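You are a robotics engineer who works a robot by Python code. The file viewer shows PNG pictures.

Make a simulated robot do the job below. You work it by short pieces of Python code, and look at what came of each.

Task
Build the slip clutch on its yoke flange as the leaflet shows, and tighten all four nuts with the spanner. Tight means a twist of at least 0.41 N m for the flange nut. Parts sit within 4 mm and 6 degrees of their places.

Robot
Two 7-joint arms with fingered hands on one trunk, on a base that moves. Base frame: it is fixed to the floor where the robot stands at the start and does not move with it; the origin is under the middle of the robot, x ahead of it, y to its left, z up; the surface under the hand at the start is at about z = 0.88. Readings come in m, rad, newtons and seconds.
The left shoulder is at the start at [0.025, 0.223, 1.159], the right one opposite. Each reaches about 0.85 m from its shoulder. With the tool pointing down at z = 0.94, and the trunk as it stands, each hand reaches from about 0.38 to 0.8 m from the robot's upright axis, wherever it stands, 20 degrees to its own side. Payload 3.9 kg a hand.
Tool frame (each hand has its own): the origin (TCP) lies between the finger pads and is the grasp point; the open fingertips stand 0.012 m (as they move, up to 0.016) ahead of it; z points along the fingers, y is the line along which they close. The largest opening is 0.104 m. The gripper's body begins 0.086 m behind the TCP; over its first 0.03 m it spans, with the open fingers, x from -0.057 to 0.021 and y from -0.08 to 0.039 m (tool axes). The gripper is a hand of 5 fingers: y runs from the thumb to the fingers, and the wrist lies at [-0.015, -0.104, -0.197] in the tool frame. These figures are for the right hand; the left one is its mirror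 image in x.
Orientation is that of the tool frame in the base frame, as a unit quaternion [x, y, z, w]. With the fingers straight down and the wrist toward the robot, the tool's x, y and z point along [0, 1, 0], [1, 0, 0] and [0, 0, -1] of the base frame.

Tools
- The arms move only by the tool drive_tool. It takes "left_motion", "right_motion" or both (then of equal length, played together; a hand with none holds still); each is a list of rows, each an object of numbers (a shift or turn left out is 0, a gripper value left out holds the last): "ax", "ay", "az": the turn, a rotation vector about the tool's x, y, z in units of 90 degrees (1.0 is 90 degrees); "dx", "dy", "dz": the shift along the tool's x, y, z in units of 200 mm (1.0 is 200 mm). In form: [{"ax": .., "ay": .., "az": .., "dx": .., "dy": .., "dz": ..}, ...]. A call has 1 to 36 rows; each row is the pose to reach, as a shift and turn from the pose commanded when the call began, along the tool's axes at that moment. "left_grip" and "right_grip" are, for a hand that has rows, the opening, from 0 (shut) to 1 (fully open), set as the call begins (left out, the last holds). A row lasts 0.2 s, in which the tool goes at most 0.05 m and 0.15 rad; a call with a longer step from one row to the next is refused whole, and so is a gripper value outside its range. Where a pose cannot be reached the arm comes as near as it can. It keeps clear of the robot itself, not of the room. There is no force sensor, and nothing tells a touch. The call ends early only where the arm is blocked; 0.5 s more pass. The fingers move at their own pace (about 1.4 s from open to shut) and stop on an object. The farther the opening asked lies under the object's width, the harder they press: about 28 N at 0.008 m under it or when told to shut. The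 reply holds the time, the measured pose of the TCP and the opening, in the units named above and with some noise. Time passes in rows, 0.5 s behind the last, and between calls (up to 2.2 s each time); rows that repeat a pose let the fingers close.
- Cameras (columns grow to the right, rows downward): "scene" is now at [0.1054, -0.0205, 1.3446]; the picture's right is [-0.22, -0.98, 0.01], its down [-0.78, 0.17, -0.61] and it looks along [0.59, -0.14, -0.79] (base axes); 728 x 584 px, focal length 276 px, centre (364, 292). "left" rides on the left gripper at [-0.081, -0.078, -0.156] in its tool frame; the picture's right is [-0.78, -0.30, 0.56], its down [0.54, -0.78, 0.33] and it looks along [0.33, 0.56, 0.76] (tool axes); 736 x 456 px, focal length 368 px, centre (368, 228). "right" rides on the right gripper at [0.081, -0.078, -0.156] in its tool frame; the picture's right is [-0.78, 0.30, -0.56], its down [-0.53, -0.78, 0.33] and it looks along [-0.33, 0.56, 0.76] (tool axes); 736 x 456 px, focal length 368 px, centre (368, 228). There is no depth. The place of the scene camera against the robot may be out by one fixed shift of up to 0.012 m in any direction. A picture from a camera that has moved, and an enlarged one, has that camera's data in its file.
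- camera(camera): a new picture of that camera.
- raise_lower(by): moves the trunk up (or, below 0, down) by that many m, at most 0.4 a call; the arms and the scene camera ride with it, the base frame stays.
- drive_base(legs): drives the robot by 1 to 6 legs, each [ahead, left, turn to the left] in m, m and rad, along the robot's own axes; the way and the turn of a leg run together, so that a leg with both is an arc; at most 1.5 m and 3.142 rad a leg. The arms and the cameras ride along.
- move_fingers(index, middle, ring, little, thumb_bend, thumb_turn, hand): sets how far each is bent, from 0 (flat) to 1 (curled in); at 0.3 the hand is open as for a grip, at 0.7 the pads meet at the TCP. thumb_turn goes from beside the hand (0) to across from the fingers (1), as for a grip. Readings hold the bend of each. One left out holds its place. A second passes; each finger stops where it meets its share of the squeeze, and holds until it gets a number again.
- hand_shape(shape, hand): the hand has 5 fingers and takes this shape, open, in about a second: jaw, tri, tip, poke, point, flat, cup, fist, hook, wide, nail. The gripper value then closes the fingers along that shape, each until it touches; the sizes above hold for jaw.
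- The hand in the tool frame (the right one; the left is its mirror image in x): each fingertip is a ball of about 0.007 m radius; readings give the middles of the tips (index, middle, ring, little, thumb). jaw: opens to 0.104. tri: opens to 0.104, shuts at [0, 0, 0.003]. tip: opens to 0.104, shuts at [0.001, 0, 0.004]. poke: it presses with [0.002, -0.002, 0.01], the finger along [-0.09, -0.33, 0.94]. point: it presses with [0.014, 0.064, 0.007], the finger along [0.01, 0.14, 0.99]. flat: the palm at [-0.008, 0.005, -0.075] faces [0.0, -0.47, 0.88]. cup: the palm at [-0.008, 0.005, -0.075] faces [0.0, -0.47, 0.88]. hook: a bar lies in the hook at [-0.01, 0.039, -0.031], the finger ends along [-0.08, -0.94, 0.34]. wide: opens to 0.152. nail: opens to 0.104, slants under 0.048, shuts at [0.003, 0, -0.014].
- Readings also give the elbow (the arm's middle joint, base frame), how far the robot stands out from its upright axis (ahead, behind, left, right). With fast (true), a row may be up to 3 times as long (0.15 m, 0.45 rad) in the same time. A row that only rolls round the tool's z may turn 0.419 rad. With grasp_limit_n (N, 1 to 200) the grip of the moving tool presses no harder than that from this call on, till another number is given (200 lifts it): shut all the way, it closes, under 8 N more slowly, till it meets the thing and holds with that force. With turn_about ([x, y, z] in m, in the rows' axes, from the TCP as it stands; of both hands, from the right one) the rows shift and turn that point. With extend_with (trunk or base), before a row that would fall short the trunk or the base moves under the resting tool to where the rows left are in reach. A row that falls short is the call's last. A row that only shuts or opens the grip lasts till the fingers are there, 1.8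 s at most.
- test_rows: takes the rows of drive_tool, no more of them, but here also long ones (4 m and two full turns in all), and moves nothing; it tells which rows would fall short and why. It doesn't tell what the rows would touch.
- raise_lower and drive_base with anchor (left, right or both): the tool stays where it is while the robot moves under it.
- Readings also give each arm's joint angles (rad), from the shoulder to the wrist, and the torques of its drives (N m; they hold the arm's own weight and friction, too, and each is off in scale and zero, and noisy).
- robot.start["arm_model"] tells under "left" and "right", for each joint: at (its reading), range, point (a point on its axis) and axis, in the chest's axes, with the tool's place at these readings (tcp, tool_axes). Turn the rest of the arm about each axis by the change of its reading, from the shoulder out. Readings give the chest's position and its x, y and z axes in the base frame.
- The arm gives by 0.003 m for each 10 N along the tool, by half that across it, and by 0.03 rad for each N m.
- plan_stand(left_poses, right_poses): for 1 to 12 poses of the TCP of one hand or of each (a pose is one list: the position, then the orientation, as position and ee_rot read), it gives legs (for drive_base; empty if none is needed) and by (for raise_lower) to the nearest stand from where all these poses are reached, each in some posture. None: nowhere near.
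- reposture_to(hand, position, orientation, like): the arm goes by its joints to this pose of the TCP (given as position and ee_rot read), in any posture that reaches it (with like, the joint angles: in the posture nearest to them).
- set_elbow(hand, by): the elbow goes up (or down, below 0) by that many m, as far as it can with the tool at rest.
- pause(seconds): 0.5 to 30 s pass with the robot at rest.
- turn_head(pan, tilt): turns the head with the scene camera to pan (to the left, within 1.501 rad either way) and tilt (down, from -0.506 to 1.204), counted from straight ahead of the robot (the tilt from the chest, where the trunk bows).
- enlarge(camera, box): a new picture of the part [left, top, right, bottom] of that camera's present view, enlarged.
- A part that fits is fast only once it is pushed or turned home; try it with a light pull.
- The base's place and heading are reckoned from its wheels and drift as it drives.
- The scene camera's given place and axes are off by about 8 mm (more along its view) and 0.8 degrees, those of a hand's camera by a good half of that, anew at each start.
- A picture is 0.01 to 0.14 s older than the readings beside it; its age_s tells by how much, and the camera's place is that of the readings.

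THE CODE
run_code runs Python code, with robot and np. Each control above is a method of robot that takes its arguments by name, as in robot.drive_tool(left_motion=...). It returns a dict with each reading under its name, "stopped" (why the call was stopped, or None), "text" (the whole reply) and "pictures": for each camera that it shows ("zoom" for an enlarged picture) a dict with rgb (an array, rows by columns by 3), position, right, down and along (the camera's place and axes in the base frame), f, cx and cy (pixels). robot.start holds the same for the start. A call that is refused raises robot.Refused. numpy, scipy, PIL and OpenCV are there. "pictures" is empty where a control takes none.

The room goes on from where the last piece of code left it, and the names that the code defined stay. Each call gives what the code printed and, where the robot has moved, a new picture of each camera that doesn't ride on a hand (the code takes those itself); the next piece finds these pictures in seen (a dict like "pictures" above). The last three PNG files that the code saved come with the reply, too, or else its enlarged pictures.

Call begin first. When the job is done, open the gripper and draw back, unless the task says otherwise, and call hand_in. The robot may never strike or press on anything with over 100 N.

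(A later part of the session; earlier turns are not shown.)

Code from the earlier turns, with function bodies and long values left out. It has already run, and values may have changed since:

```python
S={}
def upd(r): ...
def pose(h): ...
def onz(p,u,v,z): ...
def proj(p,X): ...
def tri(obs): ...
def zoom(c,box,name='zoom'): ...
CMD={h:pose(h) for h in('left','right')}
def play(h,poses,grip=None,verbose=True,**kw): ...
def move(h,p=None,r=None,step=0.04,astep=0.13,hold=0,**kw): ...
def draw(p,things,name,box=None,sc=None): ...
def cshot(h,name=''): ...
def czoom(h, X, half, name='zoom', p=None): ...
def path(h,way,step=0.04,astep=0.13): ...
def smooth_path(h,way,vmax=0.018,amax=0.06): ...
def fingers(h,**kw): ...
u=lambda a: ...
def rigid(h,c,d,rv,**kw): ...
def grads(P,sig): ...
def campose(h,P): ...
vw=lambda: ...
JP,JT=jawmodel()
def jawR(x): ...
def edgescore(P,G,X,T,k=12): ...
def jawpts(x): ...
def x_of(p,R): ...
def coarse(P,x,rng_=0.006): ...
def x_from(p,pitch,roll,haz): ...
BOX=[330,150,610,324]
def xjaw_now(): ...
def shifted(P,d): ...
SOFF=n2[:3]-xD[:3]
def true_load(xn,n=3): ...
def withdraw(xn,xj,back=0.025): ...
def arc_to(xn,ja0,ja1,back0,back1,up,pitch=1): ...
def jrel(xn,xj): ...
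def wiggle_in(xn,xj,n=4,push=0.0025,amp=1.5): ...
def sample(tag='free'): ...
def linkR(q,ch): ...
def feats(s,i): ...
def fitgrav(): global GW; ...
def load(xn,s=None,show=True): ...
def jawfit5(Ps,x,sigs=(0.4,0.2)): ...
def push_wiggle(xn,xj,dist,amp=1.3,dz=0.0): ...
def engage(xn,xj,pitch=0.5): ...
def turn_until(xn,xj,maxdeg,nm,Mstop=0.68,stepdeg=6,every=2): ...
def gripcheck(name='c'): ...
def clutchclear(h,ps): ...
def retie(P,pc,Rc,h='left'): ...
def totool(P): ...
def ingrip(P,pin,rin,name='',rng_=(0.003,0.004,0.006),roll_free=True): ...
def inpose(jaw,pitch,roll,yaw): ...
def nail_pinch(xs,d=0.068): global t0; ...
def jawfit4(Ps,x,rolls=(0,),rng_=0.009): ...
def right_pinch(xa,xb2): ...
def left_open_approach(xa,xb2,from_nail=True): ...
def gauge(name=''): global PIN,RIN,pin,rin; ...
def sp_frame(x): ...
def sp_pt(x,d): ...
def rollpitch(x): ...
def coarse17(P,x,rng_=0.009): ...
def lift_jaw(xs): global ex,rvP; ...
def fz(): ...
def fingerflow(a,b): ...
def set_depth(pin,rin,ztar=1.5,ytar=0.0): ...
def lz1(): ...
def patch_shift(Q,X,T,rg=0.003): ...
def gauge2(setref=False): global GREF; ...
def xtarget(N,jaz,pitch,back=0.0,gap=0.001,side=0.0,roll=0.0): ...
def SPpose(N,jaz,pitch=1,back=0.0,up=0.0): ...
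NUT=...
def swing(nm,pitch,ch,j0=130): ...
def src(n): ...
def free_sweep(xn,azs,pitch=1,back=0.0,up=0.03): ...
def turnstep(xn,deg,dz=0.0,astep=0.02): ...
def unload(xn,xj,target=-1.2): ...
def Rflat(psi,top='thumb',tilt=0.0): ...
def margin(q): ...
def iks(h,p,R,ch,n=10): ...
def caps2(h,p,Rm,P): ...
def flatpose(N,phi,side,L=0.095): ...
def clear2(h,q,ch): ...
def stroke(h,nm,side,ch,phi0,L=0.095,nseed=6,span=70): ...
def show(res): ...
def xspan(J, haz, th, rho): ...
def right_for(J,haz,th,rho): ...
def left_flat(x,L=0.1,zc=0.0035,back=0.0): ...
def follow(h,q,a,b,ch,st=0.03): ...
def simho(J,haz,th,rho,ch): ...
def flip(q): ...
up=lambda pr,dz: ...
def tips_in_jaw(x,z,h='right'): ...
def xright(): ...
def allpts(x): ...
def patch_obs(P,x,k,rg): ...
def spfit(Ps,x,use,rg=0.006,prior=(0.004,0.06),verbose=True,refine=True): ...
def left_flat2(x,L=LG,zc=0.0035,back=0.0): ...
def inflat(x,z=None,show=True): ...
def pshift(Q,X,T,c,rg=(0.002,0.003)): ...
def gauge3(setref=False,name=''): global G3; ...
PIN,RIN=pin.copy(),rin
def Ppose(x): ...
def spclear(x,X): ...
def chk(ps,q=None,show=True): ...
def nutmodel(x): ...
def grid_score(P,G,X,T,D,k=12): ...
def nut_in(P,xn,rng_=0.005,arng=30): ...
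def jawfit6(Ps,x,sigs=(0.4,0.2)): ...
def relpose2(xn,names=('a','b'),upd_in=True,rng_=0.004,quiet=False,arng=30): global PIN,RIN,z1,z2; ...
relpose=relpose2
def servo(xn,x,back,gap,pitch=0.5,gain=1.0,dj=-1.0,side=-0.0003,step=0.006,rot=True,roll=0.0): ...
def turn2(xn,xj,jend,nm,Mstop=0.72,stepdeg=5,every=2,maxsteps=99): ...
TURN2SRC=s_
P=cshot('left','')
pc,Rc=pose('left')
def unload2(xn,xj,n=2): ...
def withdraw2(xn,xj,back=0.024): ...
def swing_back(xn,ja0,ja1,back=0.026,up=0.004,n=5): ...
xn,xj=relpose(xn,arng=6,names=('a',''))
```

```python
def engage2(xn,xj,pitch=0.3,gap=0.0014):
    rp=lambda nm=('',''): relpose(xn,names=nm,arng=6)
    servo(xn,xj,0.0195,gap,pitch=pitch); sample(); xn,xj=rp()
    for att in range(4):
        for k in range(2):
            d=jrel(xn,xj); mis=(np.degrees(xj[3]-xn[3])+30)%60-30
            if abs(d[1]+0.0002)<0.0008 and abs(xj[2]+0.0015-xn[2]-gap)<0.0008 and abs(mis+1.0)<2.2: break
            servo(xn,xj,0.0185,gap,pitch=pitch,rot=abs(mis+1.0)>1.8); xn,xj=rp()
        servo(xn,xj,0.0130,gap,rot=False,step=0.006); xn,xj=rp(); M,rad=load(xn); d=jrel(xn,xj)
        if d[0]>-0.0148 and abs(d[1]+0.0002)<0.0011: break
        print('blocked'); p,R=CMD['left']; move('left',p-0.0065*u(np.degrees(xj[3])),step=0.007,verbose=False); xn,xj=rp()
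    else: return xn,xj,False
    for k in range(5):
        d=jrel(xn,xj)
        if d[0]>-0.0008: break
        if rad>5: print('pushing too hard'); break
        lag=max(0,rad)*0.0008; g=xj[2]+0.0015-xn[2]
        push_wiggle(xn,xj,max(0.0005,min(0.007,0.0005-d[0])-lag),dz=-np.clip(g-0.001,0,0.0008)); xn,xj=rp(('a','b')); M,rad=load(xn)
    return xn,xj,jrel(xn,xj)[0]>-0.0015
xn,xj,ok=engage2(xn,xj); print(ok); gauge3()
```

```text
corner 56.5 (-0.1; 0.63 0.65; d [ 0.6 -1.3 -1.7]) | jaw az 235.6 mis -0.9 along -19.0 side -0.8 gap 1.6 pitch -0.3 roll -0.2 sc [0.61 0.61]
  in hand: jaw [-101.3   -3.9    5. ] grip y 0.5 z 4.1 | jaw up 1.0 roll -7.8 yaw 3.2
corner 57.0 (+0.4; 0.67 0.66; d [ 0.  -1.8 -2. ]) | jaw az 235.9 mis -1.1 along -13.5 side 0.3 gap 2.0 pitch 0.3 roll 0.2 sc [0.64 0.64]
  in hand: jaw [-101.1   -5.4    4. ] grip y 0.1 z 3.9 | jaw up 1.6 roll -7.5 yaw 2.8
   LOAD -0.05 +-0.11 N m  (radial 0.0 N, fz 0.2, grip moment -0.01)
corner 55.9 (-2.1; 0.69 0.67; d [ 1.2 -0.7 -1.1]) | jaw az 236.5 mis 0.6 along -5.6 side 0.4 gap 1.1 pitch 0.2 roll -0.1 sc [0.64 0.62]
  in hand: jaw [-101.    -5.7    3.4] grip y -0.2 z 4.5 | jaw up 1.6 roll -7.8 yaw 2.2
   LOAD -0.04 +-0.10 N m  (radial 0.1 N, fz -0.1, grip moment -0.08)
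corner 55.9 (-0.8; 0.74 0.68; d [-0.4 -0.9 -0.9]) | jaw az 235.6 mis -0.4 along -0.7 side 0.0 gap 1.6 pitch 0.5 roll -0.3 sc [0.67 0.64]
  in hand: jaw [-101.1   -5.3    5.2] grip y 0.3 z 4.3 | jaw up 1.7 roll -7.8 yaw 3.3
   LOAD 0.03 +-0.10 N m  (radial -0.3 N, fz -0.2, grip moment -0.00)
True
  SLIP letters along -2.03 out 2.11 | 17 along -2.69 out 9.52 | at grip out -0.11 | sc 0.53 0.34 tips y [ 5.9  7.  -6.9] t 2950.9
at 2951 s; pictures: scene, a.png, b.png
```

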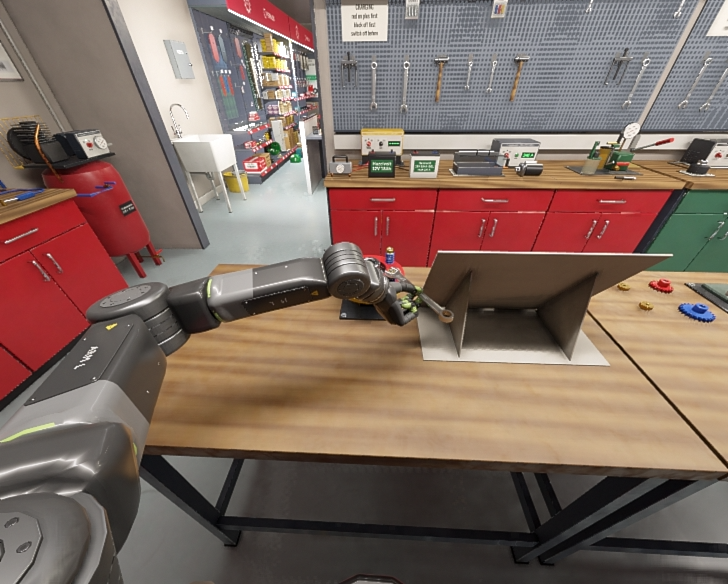

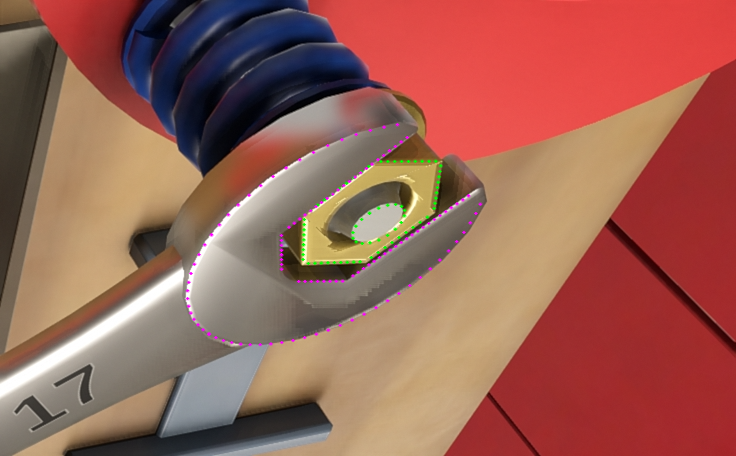

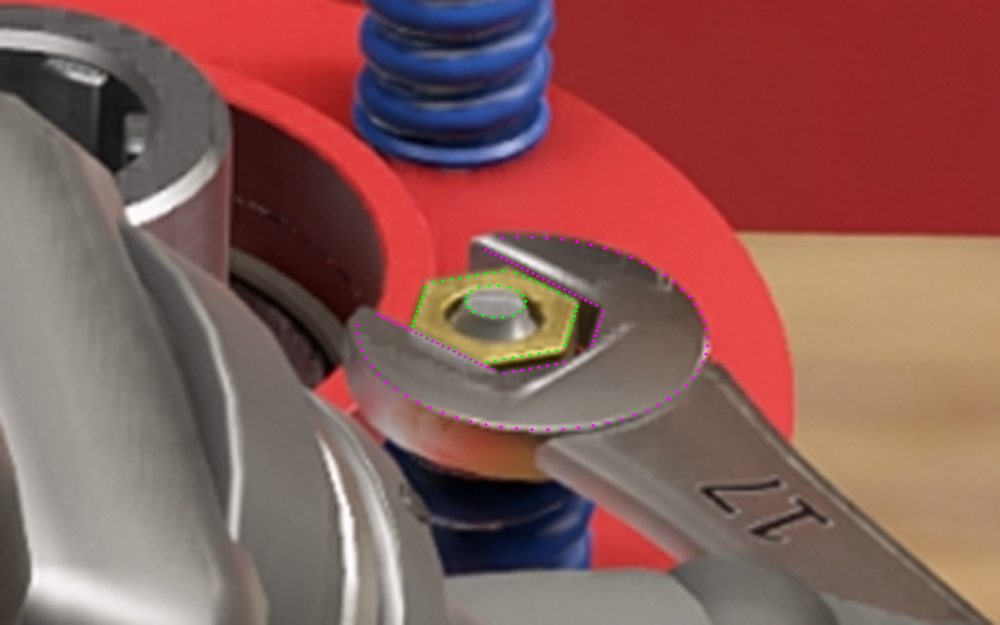

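```python
move('left',CMD['left'][0]+0.001*u(np.degrees(xj[3])),verbose=False); xn[3]=np.radians(56.3)
xn,xj,Ms=turn2(xn,xj,173,'A',every=3)
```

```text
corner 44.3 (-1.0; 0.76 0.68; d [ 0.6 -0.7 -0.8]) | jaw az 221.6 mis -2.7 along 0.9 side -0.5 gap 1.3 pitch 0.3 roll -0.4 sc [0.74 0.62]
  in hand: jaw [-101.3   -5.     2.9] grip y -0.2 z 4.1 | jaw up 1.3 roll -8.2 yaw 2.1
  SLIP letters along -1.81 out 1.75 | 17 along -2.46 out 7.27 | at grip out 0.09 | sc 0.55 0.36 tips y [ 5.9  7.5 -6.9] t 2955.3
--- turned 62 deg, load [0.33, 0.23, 0.36] radial -1.8
corner 29.4 (+0.0; 0.76 0.64; d [-0.8 -0.8 -1.2]) | jaw az 207.9 mis -1.5 along 0.8 side 0.7 gap 2.1 pitch 0.8 roll -0.3 sc [0.71 0.59]
  in hand: jaw [-101.2   -5.7    2.1] grip y 0.3 z 5.2 | jaw up 1.9 roll -8.0 yaw 1.0
  SLIP letters along -1.71 out 1.95 | 17 along -2.44 out 8.62 | at grip out -0.05 | sc 0.53 0.30 tips y [ 5.9  7.5 -6.9] t 2959.5
--- turned 77 deg, load [0.38, 0.47, 0.43] radial -4.4
corner 13.6 (-2.0; 0.64 0.64; d [-0.  -0.9 -0.9]) | jaw az 193.3 mis -0.3 along 0.7 side 0.6 gap 2.1 pitch 0.8 roll 0.2 sc [0.69 0.61]
  in hand: jaw [-101.3   -5.7    0.9] grip y 0.1 z 4.3 | jaw up 1.8 roll -7.3 yaw 0.8
  SLIP letters along -1.28 out 1.64 | 17 along -2.15 out 7.77 | at grip out -0.20 | sc 0.48 0.36 tips y [ 5.9  7.5 -6.9] t 2963.7
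--- turned 92 deg, load [0.39, 0.48, 0.5] radial -5.4
corner 1.3 (+1.5; 0.69 0.64; d [-0.6 -0.5 -0.9]) | jaw az 177.7 mis -3.6 along 0.7 side 0.3 gap 1.8 pitch 0.2 roll -0.2 sc [0.67 0.58]
  in hand: jaw [-101.6   -4.1    2.3] grip y 0.3 z 5.1 | jaw up 1.0 roll -8.3 yaw 1.2
  SLIP letters along -0.96 out 1.73 | 17 along -1.80 out 6.71 | at grip out 0.24 | sc 0.53 0.36 tips y [ 5.9  7.5 -6.9] t 2968.1
--- turned 105 deg, load [0.41, 0.39, 0.26] radial -6.1
corner 56.6 (-0.2; 0.70 0.66; d [-1.3  0.2 -0.9]) | jaw az 173.6 mis -3.0 along 0.7 side -0.2 gap 1.6 pitch 0.2 roll -0.6 sc [0.69 0.56]
  in hand: jaw [-101.7   -4.1    1.3] grip y 0.0 z 5.1 | jaw up 0.9 roll -8.5 yaw 0.6
  SLIP letters along -0.58 out 1.04 | 17 along -1.74 out 6.10 | at grip out -0.48 | sc 0.51 0.36 tips y [ 5.9  7.5 -6.9] t 2969.4
--- turned 109 deg, load [0.39, 0.26, 0.42] radial -6.5
at 2969 s; pictures: scene, a.png, b.png
```

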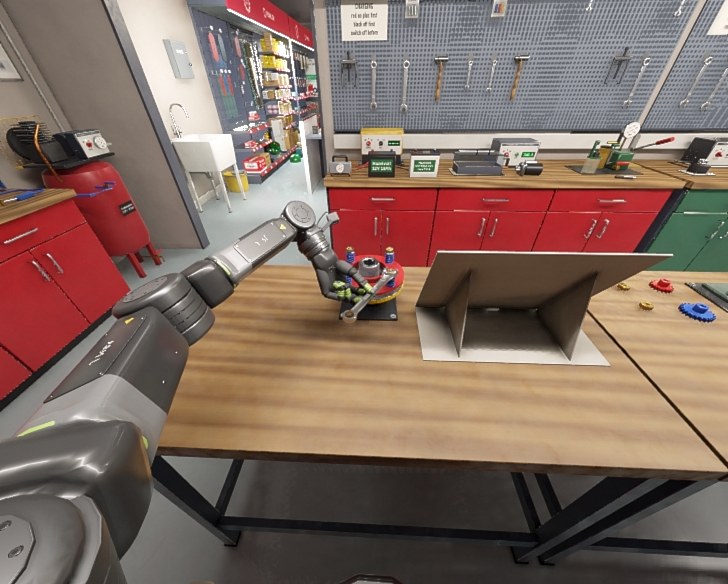

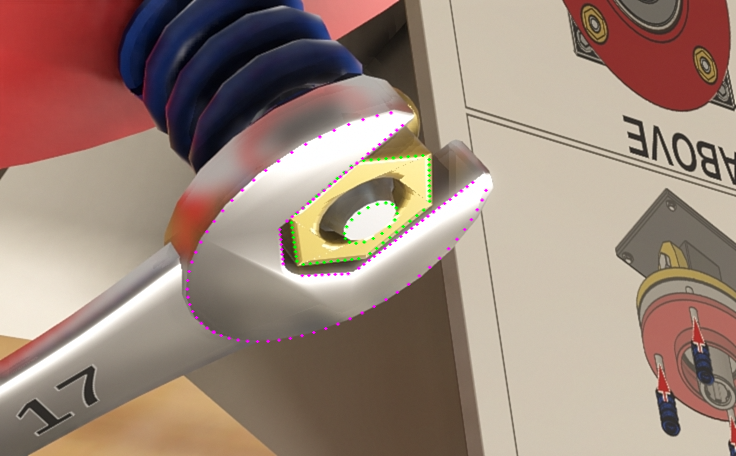

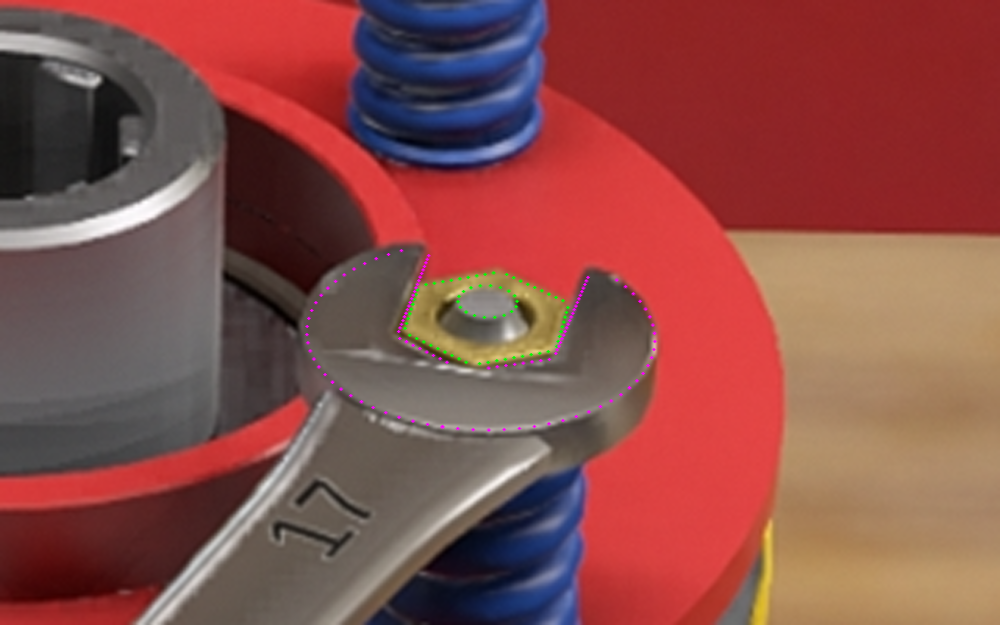

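```python
move('left',CMD['left'][0]+0.001*u(np.degrees(xj[3])-16),verbose=False); load(xn)
xn,xj=unload2(xn,xj); ok=withdraw2(xn,xj); assert ok
xn,xj=relpose(xn,arng=6,names=('',''))
swing_back(xn,174,235,back=0.025,up=0.003,n=5); fitgrav(); xn,xj=relpose(xn,arng=6,names=('',''))
xn,xj,ok=engage2(xn,xj); print(ok); gauge3()
```

```text
LOAD 0.35 +-0.08 N m  (radial -5.2 N, fz 0.1, grip moment 0.07)
  unload: M 0.01
  unload: M -0.01
corner 56.2 (+1.5; 0.64 0.66; d [-1.3 -0.6 -1.6]) | jaw az 174.9 mis -1.3 along -1.2 side -0.0 gap 3.0 pitch 1.4 roll -0.1 sc [0.67 0.58]
  in hand: jaw [-100.8   -6.7    2.1] grip y 0.3 z 4.9 | jaw up 2.5 roll -8.1 yaw 1.2
   LOAD 0.01 +-0.08 N m  (radial 0.1 N, fz 0.3, grip moment 0.02)
  SLIP letters along -2.18 out 2.11 | 17 along -3.29 out 9.33 | at grip out -0.06 | sc 0.47 0.24 tips y [ 5.9  7.5 -7.4] t 2973.7
corner 56.3 (+0.5; 0.70 0.65; d [-0.4 -1.4 -1.4]) | jaw az 174.7 mis -1.6 along -26.4 side -1.0 gap 4.3 pitch 2.2 roll 0.1 sc [0.67 0.54]
  in hand: jaw [-100.7   -7.9    2.5] grip y 0.5 z 5.2 | jaw up 3.3 roll -7.8 yaw 1.2
75 samples; leave-one-out rms [0.406 0.423 0.158 0.222 0.065 0.077 0.035] friction [ 0.085 -0.117  0.03  -0.047 -0.033  0.013 -0.016]
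corner 56.6 (-0.0; 0.67 0.63; d [ 0.6 -0.6 -0.9]) | jaw az 234.4 mis -2.2 along -27.2 side -0.3 gap 6.2 pitch 0.1 roll -0.9 sc [0.63 0.61]
  in hand: jaw [-100.6   -8.4    2.8] grip y 0.4 z 5.1 | jaw up 3.6 roll -8.7 yaw 1.5
corner 56.7 (+0.9; 0.66 0.64; d [ 0.5 -0.8 -1.1]) | jaw az 235.9 mis -0.9 along -19.1 side 0.2 gap 0.8 pitch -0.3 roll 0.4 sc [0.65 0.62]
  in hand: jaw [-100.7   -8.8    2. ] grip y 0.0 z 4.5 | jaw up 3.6 roll -8.4 yaw 1.4
corner 56.6 (-0.0; 0.69 0.67; d [ 0.9 -0.6 -0.9]) | jaw az 236.2 mis -0.4 along -13.1 side 0.2 gap 1.9 pitch -0.3 roll 0.7 sc [0.66 0.62]
  in hand: jaw [-100.6   -9.3    1.3] grip y -0.3 z 4.3 | jaw up 3.7 roll -8.1 yaw 1.1
   LOAD -0.02 +-0.10 N m  (radial 0.5 N, fz 0.3, grip moment 0.03)
corner 56.0 (+0.7; 0.69 0.69; d [ 0.4 -0.9 -1.2]) | jaw az 235.0 mis -1.0 along -6.6 side -0.1 gap 0.8 pitch 0.1 roll 0.2 sc [0.64 0.62]
  in hand: jaw [-100.5   -9.9    2.4] grip y 0.5 z 3.1 | jaw up 4.5 roll -8.2 yaw 2.4
   LOAD -0.04 +-0.10 N m  (radial -0.0 N, fz -0.2, grip moment -0.04)
corner 55.6 (+0.3; 0.65 0.64; d [-0.4 -1.1 -1.2]) | jaw az 234.9 mis -0.8 along 0.5 side 0.4 gap 2.6 pitch 0.1 roll -0.3 sc [0.69 0.65]
  in hand: jaw [-100.4   -9.6    4. ] grip y 0.2 z 4.2 | jaw up 4.1 roll -8.8 yaw 2.7
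   LOAD 0.00 +-0.09 N m  (radial -0.1 N, fz 0.1, grip moment 0.01)
True
  SLIP letters along -2.67 out 2.59 | 17 along -4.23 out 13.52 | at grip out -0.69 | sc 0.53 0.33 tips y [ 5.9  7.5 -7.4] t 2986.7
at 2987 s; pictures: scene, a.png, b.png
```

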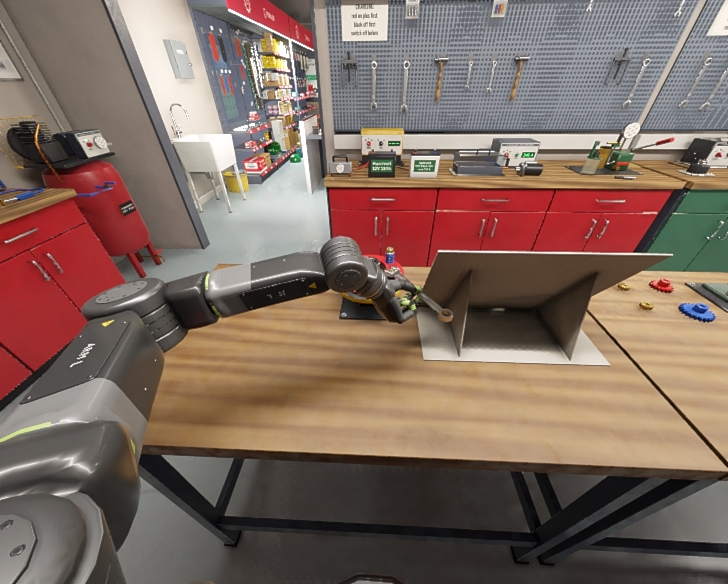

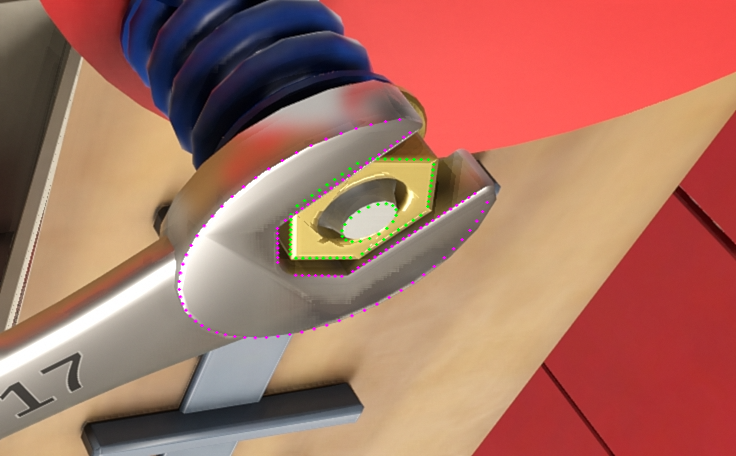

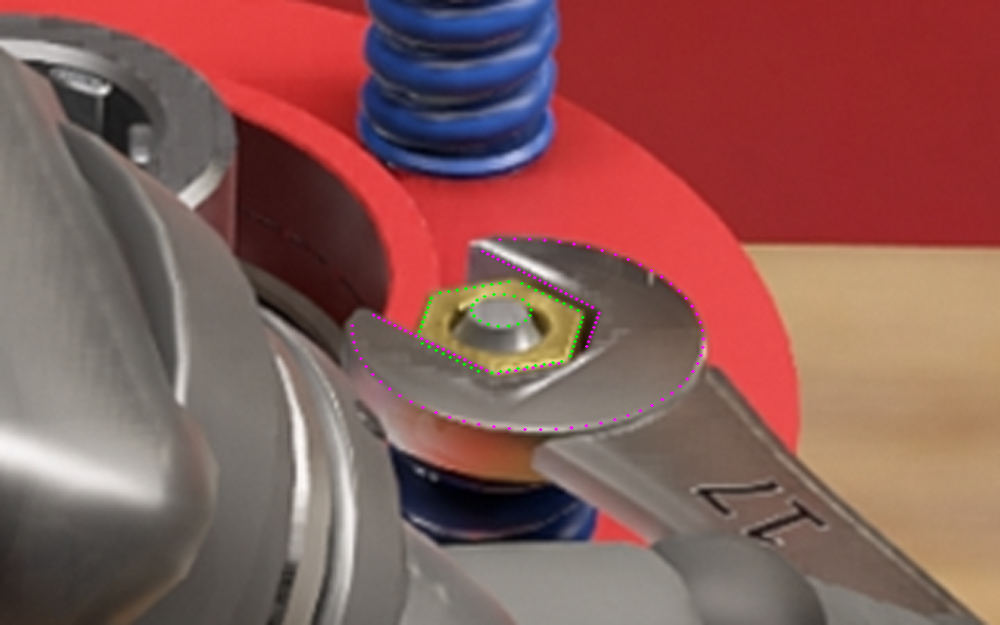

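```python
print(S['left_bend'],(np.array(S['left_fingertips'])*1000).round(1)[[0,1,4]]); gauge3(name='a')
z=czoom('scene',pose('left')[0]+SOFF,28,'b')
```

```text
[0.7, 0.7, 1.0, 1.0, 0.7, 1.0] [[-8.8  5.9  3.7]
 [ 8.1  7.5  4.1]
 [ 2.  -7.4  1.7]]
  SLIP letters along -2.67 out 2.59 | 17 along -4.23 out 13.50 | at grip out -0.68 | sc 0.51 0.32 tips y [ 5.9  7.5 -7.4] t 2986.7
at 2987 s; pictures: a.png, b.png
```

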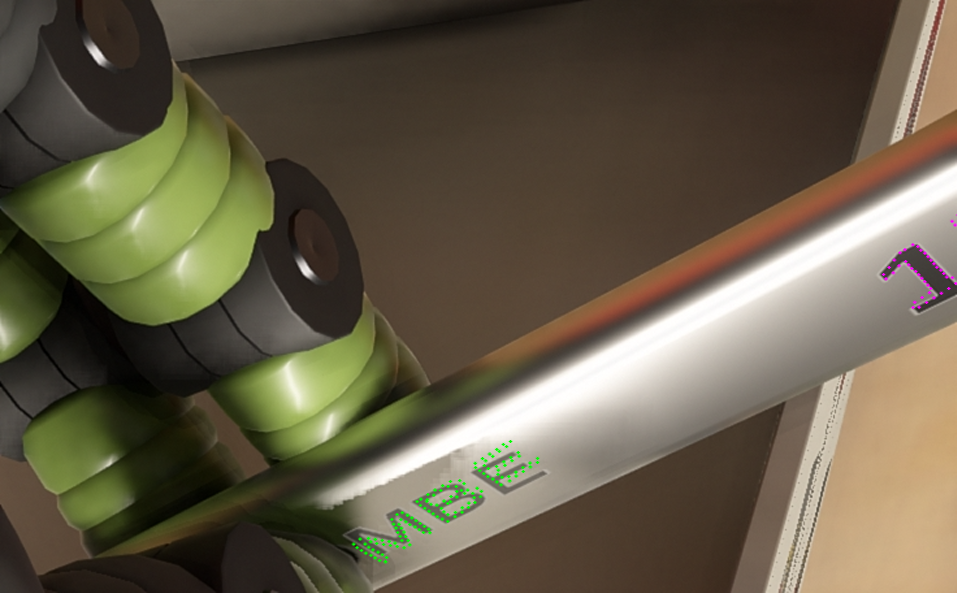

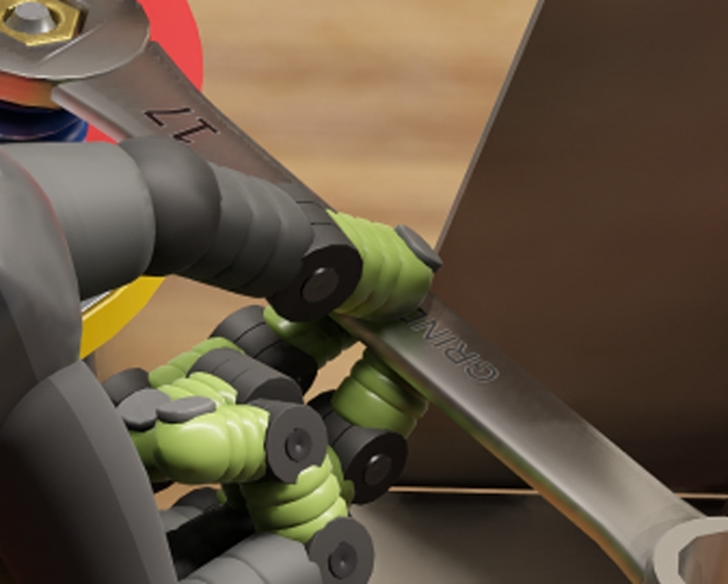

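```python
TURN2SRC=TURN2SRC.replace("M,rad=load(xn,show=False); Ms.append","M,rad=load(xn,show=False); RADF[0]=rad; Ms.append").replace("turnstep(xn,-s,dz=-0.0005 if (gap>0.0032 and k%every==0) else 0)","turnstep2(xn,-s,dz=-0.0005 if (gap>0.0032 and k%every==0) else 0)").replace("k=0; Ms=[];","k=0; Ms=[]; RADF[0]=0;").replace("abs(dl[1]-(d7[1]-dl[1])*0.3)>2.5","abs(dl[1]-(d7[1]-dl[1])*0.3)>3")
RADF=[0.0]
def turnstep2(xn,deg,dz=0.0,astep=0.02):
    r=pose('left')[0]-xn[:3]; r[2]=0; r/=np.linalg.norm(r); dr=np.clip((RADF[0]-1.0)*0.0002,-0.0007,0.0007) if abs(RADF[0]-1.0)>1.5 else 0
    rigid('left',xn[:3],np.array([0,0,dz])+dr*r,np.array([0,0,np.radians(deg)]),step=0.004,astep=astep,verbose=False)
exec(TURN2SRC)
move('left',CMD['left'][0]-[0,0,0.0008],verbose=False); xn[3]=np.radians(56.3)
xn,xj,Ms=turn2(xn,xj,173,'A',every=3); print((np.array(S['left_fingertips'])*1000).round(1)[[0,1,4]])
```

```text
corner 44.6 (-0.1; 0.73 0.68; d [-0.3 -1.  -1.2]) | jaw az 222.1 mis -2.6 along 1.1 side -0.5 gap 0.6 pitch -0.3 roll -0.6 sc [0.7  0.59]
  in hand: jaw [-100.6   -8.6    0.6] grip y -0.2 z 4.9 | jaw up 3.3 roll -9.4 yaw 0.4
  SLIP letters along -2.46 out 2.47 | 17 along -3.76 out 10.42 | at grip out 0.08 | sc 0.55 0.34 tips y [ 5.9  7.5 -7.4] t 2991.6
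--- turned 121 deg, load [0.28, 0.48, 0.5] radial -0.7
corner 44.2 (-1.3; 0.74 0.67; d [-0.9 -0.8 -1.2]) | jaw az 220.4 mis -3.8 along 1.0 side -0.8 gap 0.4 pitch -0.6 roll -0.8 sc [0.7 0.6]
  in hand: jaw [-100.9   -7.7   -5.8] grip y -0.6 z 4.6 | jaw up 2.6 roll -9.2 yaw -3.1
  SLIP letters along -1.80 out 2.96 | 17 along -5.46 out 12.85 | at grip out -0.00 | sc 0.55 0.14 tips y [ 5.9  7.  -7.4] t 2993.0
--- turned 121 deg, load [0.48, 0.5, 1.53] radial -2.9
STOP
[[-8.8  5.9  3.7]
 [ 8.6  7.   5.3]
 [ 2.  -7.4  1.7]]
at 2993 s; pictures: scene, a.png, b.png
```

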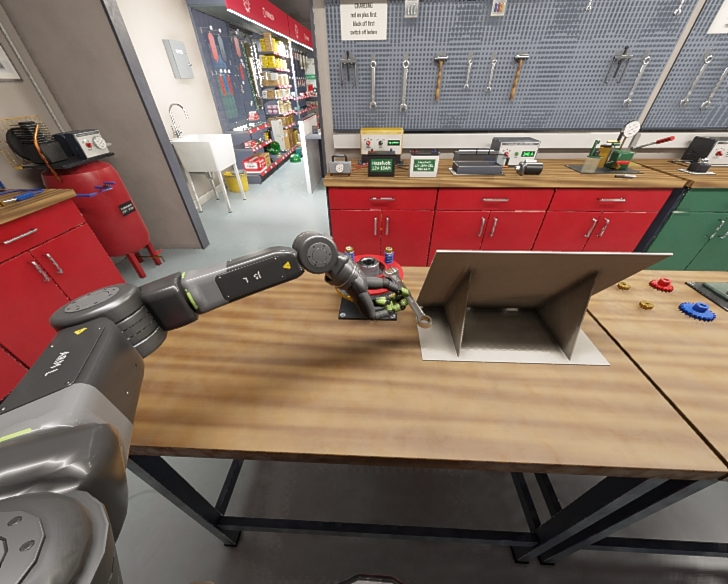

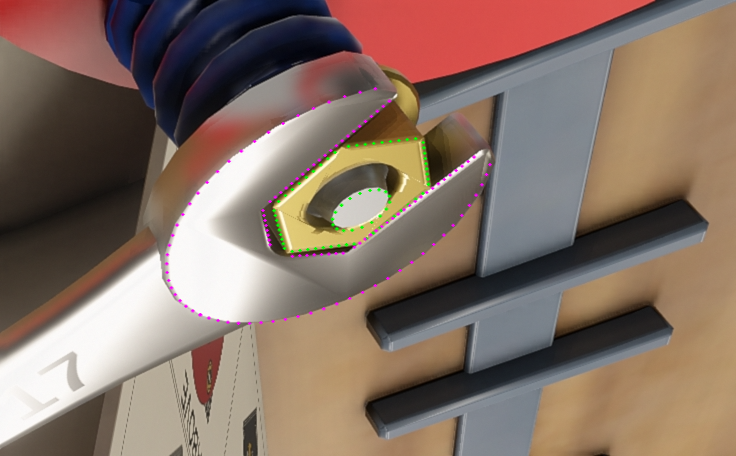

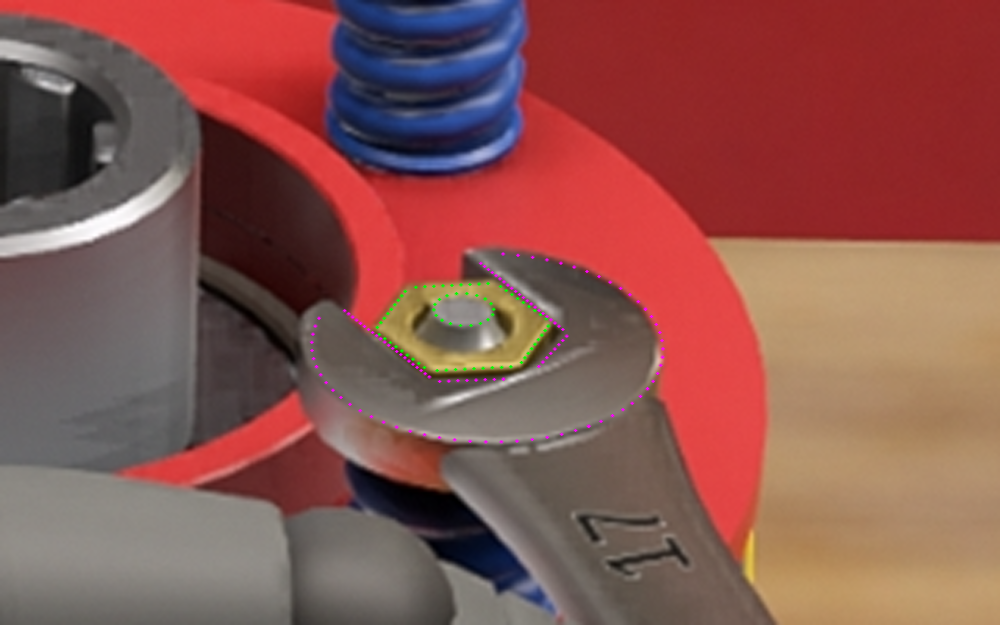

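```python
xn,xj=unload2(xn,xj); gauge3()
mis=(np.degrees(xj[3]-xn[3])+30)%60-30; print(mis)
```

```text
unload: M 1.17
  unload: M 0.78
  unload: M 0.63
  unload: M 0.14
  unload: M 0.15
corner 44.6 (-0.3; 0.72 0.66; d [ 0.2 -0.5 -0.6]) | jaw az 222.3 mis -2.3 along 1.5 side 0.8 gap 1.7 pitch 0.4 roll -0.3 sc [0.68 0.59]
  in hand: jaw [-100.5  -10.4    0.1] grip y -0.3 z 3.8 | jaw up 4.3 roll -9.0 yaw 0.7
  SLIP letters along -2.58 out 3.55 | 17 along -4.00 out 12.72 | at grip out 0.80 | sc 0.53 0.32 tips y [ 5.9  7.  -6.4] t 2997.2
-2.330738805105824
at 2997 s; pictures: scene, 4399_zoom.png, 4401_zoom.png, 4402_zoom.png
```

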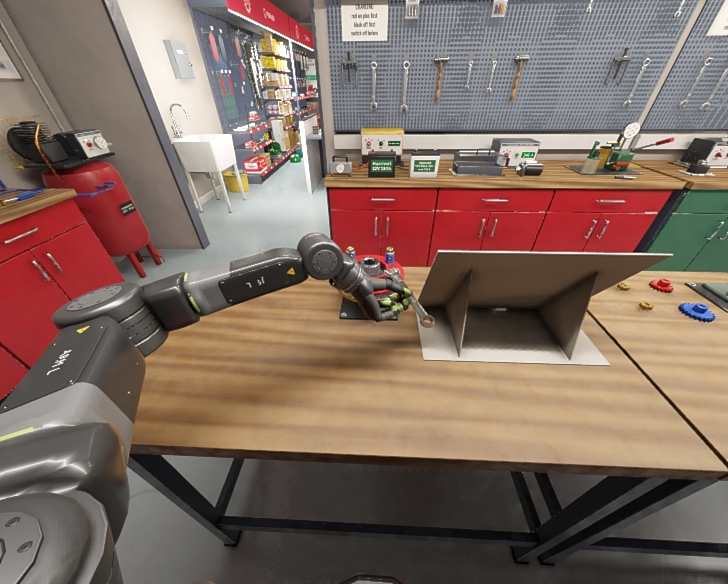

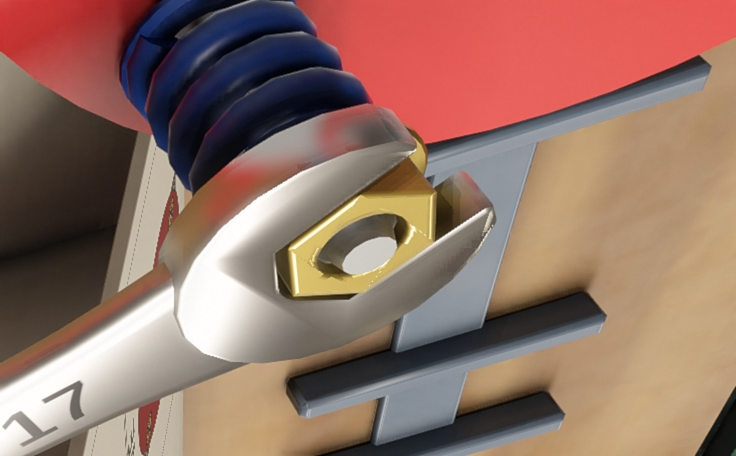

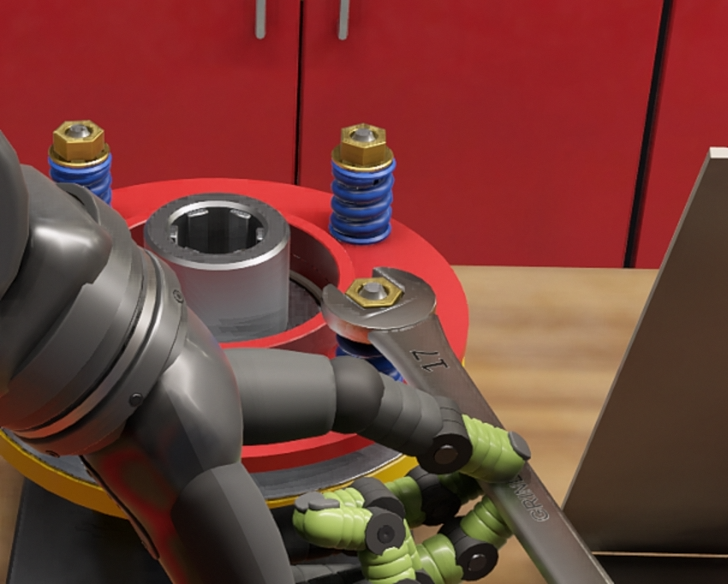

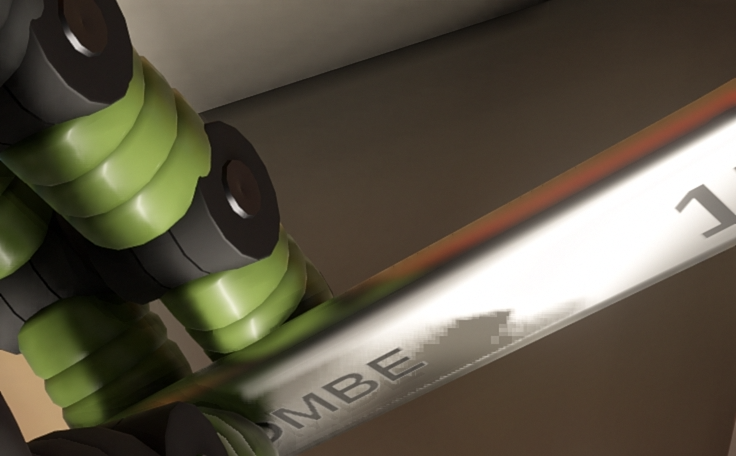

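```python
turnstep(xn,+0.8,astep=0.008); ok=withdraw2(xn,xj); assert ok
xn,xj=relpose(xn,arng=6,names=('a','')); NUT['A']=xn.copy(); print(NUT['A'],np.degrees(xn[3]))
xd=NUT['D'].copy()
ps=path('left',[SPpose(xn,220,0,0.035,0.02),SPpose(xd,226,0,0.035,0.02),SPpose(xd,231,0,0.012,0.016)],0.014,0.06); chk(ps)
chk([SPpose(xd,a,0,b,0) for a in (232,215,200,185) for b in (0,0.025)]);
```

```text
LOAD -0.11 +-0.09 N m  (radial 0.1 N, fz 0.4, grip moment -0.09)
  SLIP letters along -3.62 out 3.80 | 17 along -6.12 out 15.53 | at grip out 0.28 | sc 0.44 0.29 tips y [ 4.6  8.6 -5.5] t 2999.7
corner 45.2 (+0.3; 0.64 0.64; d [ 0.1 -1.5 -1.8]) | jaw az 225.7 mis 0.5 along -21.6 side 6.7 gap 6.7 pitch 3.6 roll -1.5 sc [0.71 0.58]
  in hand: jaw [-99.3 -14.4  -4. ] grip y 0.2 z 5.0 | jaw up 6.9 roll -10.2 yaw -2.3
[ 0.4955 -0.1658  1.0271  0.789   0.      0.    ] 45.20642756791678
err 0.0 margin 0.63 clutch 0.053 leaflet 0.047 table 0.111 spanner-leaflet 0.032
err 0.0 margin 0.34 clutch 0.035 leaflet 0.127 table 0.105 spanner-leaflet 0.115
at 3000 s; pictures: scene, a.png
```

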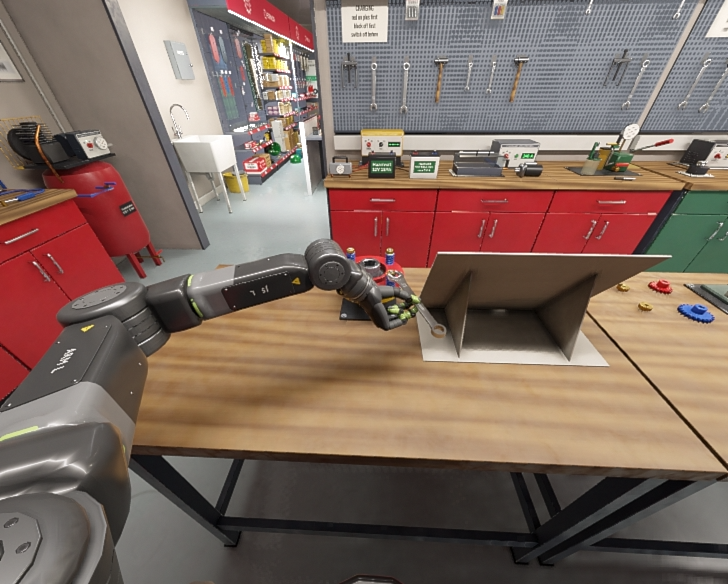

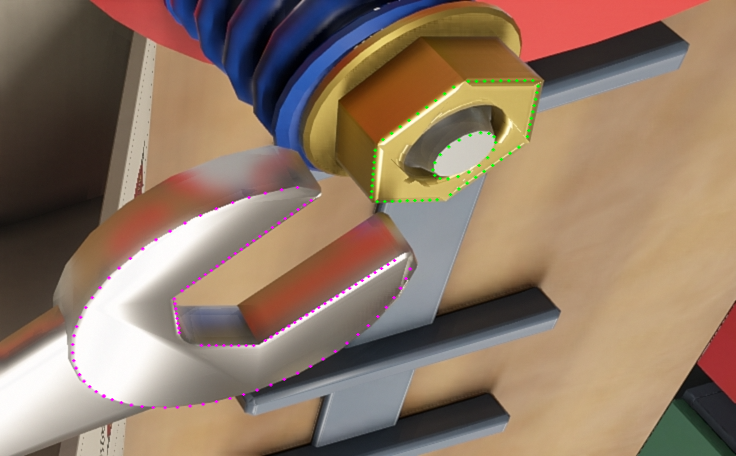

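```python
xlow=x_from(np.r_[0.61,-0.27,0.945],0,0,172)
ps=path('left',[SPpose(xn,212,0,0.06,0.008),Ppose(x_from(np.r_[0.60,-0.23,1.02],0,0,180)),Ppose(xlow)],0.02,0.08); o,q_=chk(ps); print(len(ps))
assert o[:,2].min()>0.015 and o[:,4].min()>0.012
play('left',ps); T3=lambda: (np.array(S['left_fingertips'])*1000).round(1)[[0,1,4]].ravel(); print(T3(),S['left_bend']); lzz=zoom('left',BOX,'a')
```

```text
err 0.0 margin 0.68 clutch 0.080 leaflet 0.057 table 0.024 spanner-leaflet 0.037
16
left at [ 0.7086 -0.2849  0.9427] err mm [-0.7 -0.5 -0.1] deg [ 0.2  0.2 -0.1] w 0.0018 t 3003.3
[-8.5  4.6  3.2  9.6  8.6  5.1  3.9 -5.5  2.2] [0.7, 0.69, 1.0, 1.0, 0.7, 1.0]
at 3003 s; pictures: scene, a.png
```

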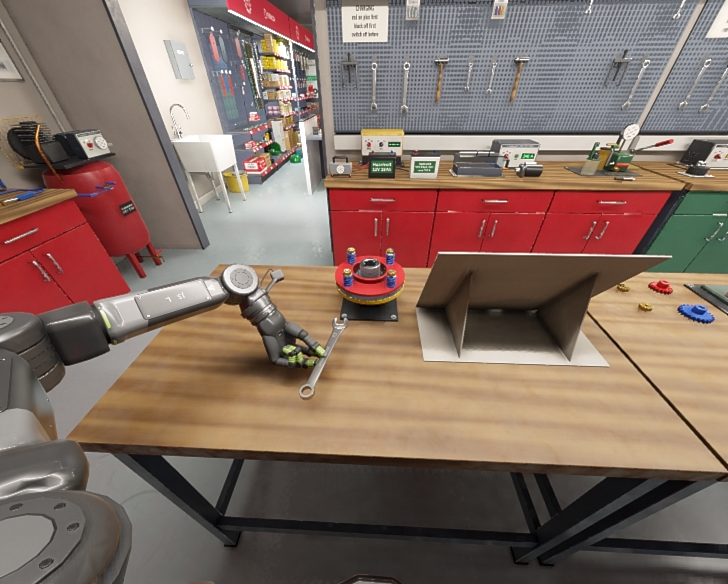

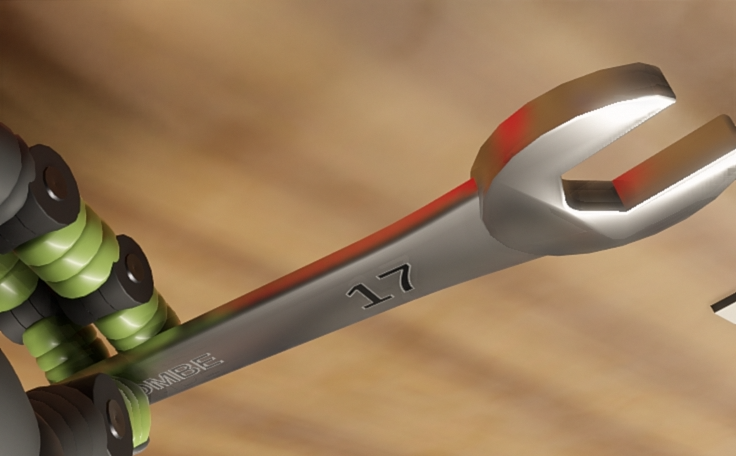

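```python
play('left',[CMD['left']]*2,grip=0.0,grasp_limit_n=14,verbose=False); print(S['t'],T3(),S['left_shape'],S['left_width'])
for k in range(4): upd(robot.pause(seconds=0.7)); print(S['t'],T3(),S['left_width'])
lzz=zoom('left',BOX,'a')
```

```text
3004.8 [-10.7   6.2   4.3   9.6   8.6   5.1   2.5  -7.1   3.2] tri 0.0
3005.5 [-10.7   6.2   4.3   9.6   8.6   5.1   2.5  -7.1   3.2] 0.0
3006.2 [-10.7   6.2   4.3   9.6   8.6   5.1   2.5  -7.1   3.2] 0.0
3006.9 [-10.7   6.2   4.3   9.6   8.6   5.1   2.5  -7.1   3.2] 0.0
3007.6 [-10.7   6.2   4.3   9.6   8.6   5.1   2.5  -7.1   3.2] 0.0
at 3008 s; pictures: scene, a.png
```

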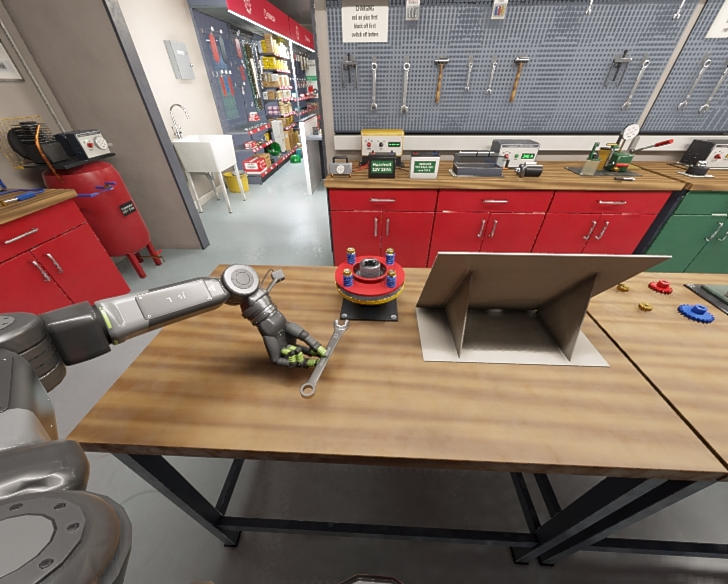

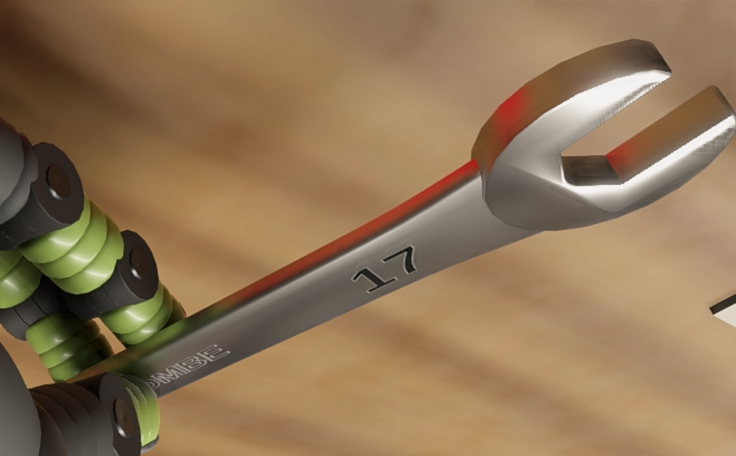

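```python
def jawtrack(name='',rng_=0.008):
    global PIN,RIN
    xj=xjaw_now(); z1=czoom('left',xj[:3],105,''); z2=shifted(czoom('scene',xj[:3]+SOFF,40,''),-SOFF)
    pc,Rc=campose('left',z1); xj=x_of(pc+Rc.apply(PIN),Rc*RIN); cs=[coarse(P,xj,rng_) for P in (z1,z2)]; X,e=tri([(P,*proj(P,c_[1])) for P,c_ in zip((z1,z2),cs)])
    X1=onz(z1,*proj(z1,cs[0][1]),X[2]); v=X1-np.array(z2['position']); v/=np.linalg.norm(v); d=cs[1][1]-X1; d-=v*(v@d); z2=shifted(z2,-d)
    x=jawfit6([z1,z2],np.r_[X1,xj[3:]]); s=[edgescore(P,grads(P,1.2),jawpts(x),jawR(x).apply(JT)) for P in (z1,z2)]
    pi_,ri_=inflat(x,z1); print('     ',np.round(s,2),'t',S['t'],T3())
    if min(s)>0.4: PIN,RIN=pi_,ri_
    if name: draw(z1,[jawpts(x)],name,sc=1); draw(z2,[jawpts(x)],name+'2',sc=1)
    return x
jawtrack()
play('left',[CMD['left']]*5,grip=0.0,grasp_limit_n=7,verbose=False); jawtrack()
play('left',[CMD['left']]*5,grip=0.0,grasp_limit_n=16,verbose=False); jawtrack()
for k in range(3): upd(robot.pause(seconds=3)); jawtrack(name='a' if k==2 else '')
```

```text
in hand: jaw [-100.2  -13.4   -3.2] grip y 0.2 z 6.3 | jaw up 6.3 roll -8.6 yaw -2.7
      [0.65 0.6 ] t 3007.6 [-10.7   6.2   4.3   9.6   8.6   5.1   2.5  -7.1   3.2]
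  in hand: jaw [-99.3 -15.6  -6.3] grip y -0.3 z 4.7 | jaw up 7.3 roll -8.2 yaw -3.5
      [0.65 0.61] t 3008.7 [-8.7  6.3  4.1  8.2  8.2  5.9  2.5 -7.1  3.2]
  in hand: jaw [-97.5 -25.6  -7.5] grip y -0.8 z 5.3 | jaw up 12.8 roll -10.2 yaw -4.6
      [0.57 0.56] t 3009.8 [-9.8  4.7  4.1  6.5  8.6  5.   3.4 -5.5  2.1]
  in hand: jaw [-97.7 -19.   -5.8] grip y -0.3 z 5.4 | jaw up 9.4 roll -10.4 yaw -3.6
      [0.67 0.58] t 3012.8 [-9.6  5.3  4.1  9.8  8.7  5.6  3.4 -5.5  2.1]
  in hand: jaw [-98.5 -13.   -2.9] grip y 0.2 z 7.2 | jaw up 6.2 roll -10.6 yaw -2.9
      [0.66 0.57] t 3015.8 [-7.8  6.8  4.3  9.8  8.7  5.6  3.5 -5.6  3.7]
  in hand: jaw [-98.1 -16.6  -2.2] grip y -0.5 z 5.2 | jaw up 7.9 roll -9.9 yaw -1.4
      [0.67 0.56] t 3018.8 [-8.   5.8  3.7  9.2  8.8  4.   4.4 -5.5  1.9]
at 3019 s; pictures: scene, a.png, a2.png
```

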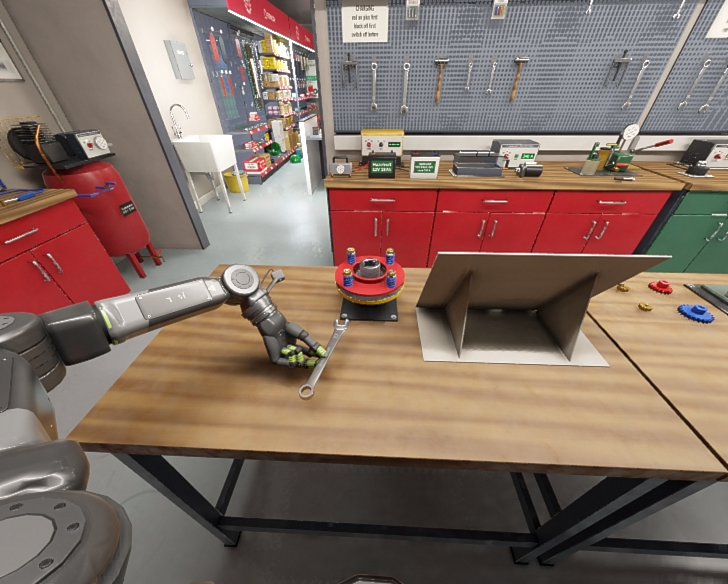

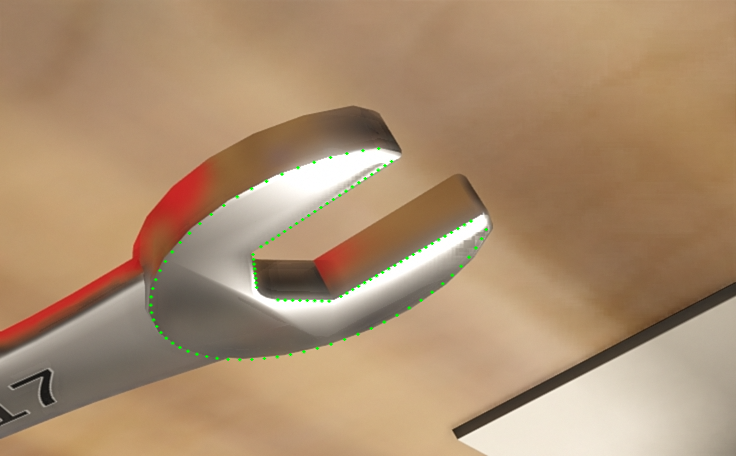

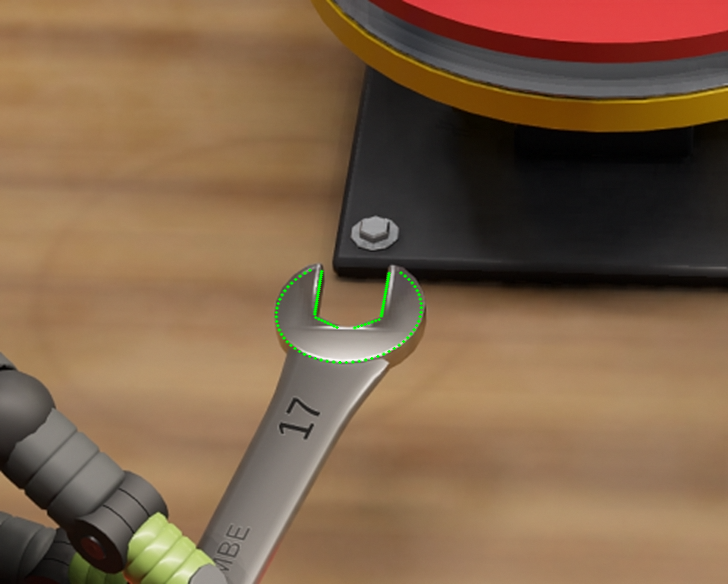

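```python
fingers('left',little=1.0); jawtrack(); print(S['left_bend'])
fingers('left',thumb_turn=0.97); jawtrack(name='a'); print(S['left_bend'])
```

```text
in hand: jaw [-97.5 -21.2  -4.9] grip y 0.1 z 6.3 | jaw up 10.9 roll -10.7 yaw -3.6
      [0.67 0.6 ] t 3019.7 [-8.9  5.8  4.1  8.6 11.   5.7  4.4 -5.5  1.9]
[0.7, 0.67, 1.0, 1.0, 0.71, 1.0]
  in hand: jaw [-96.6 -20.5  -9.8] grip y -0.9 z 3.9 | jaw up 9.9 roll -9.0 yaw -5.2
      [0.17 0.27] t 3020.6 [-10.5   7.7   4.9   9.7   7.7   4.8  -0.1  -5.6   2.2]
[0.67, 0.68, 1.0, 1.0, 0.71, 1.0]
at 3021 s; pictures: scene, a.png, a2.png
```

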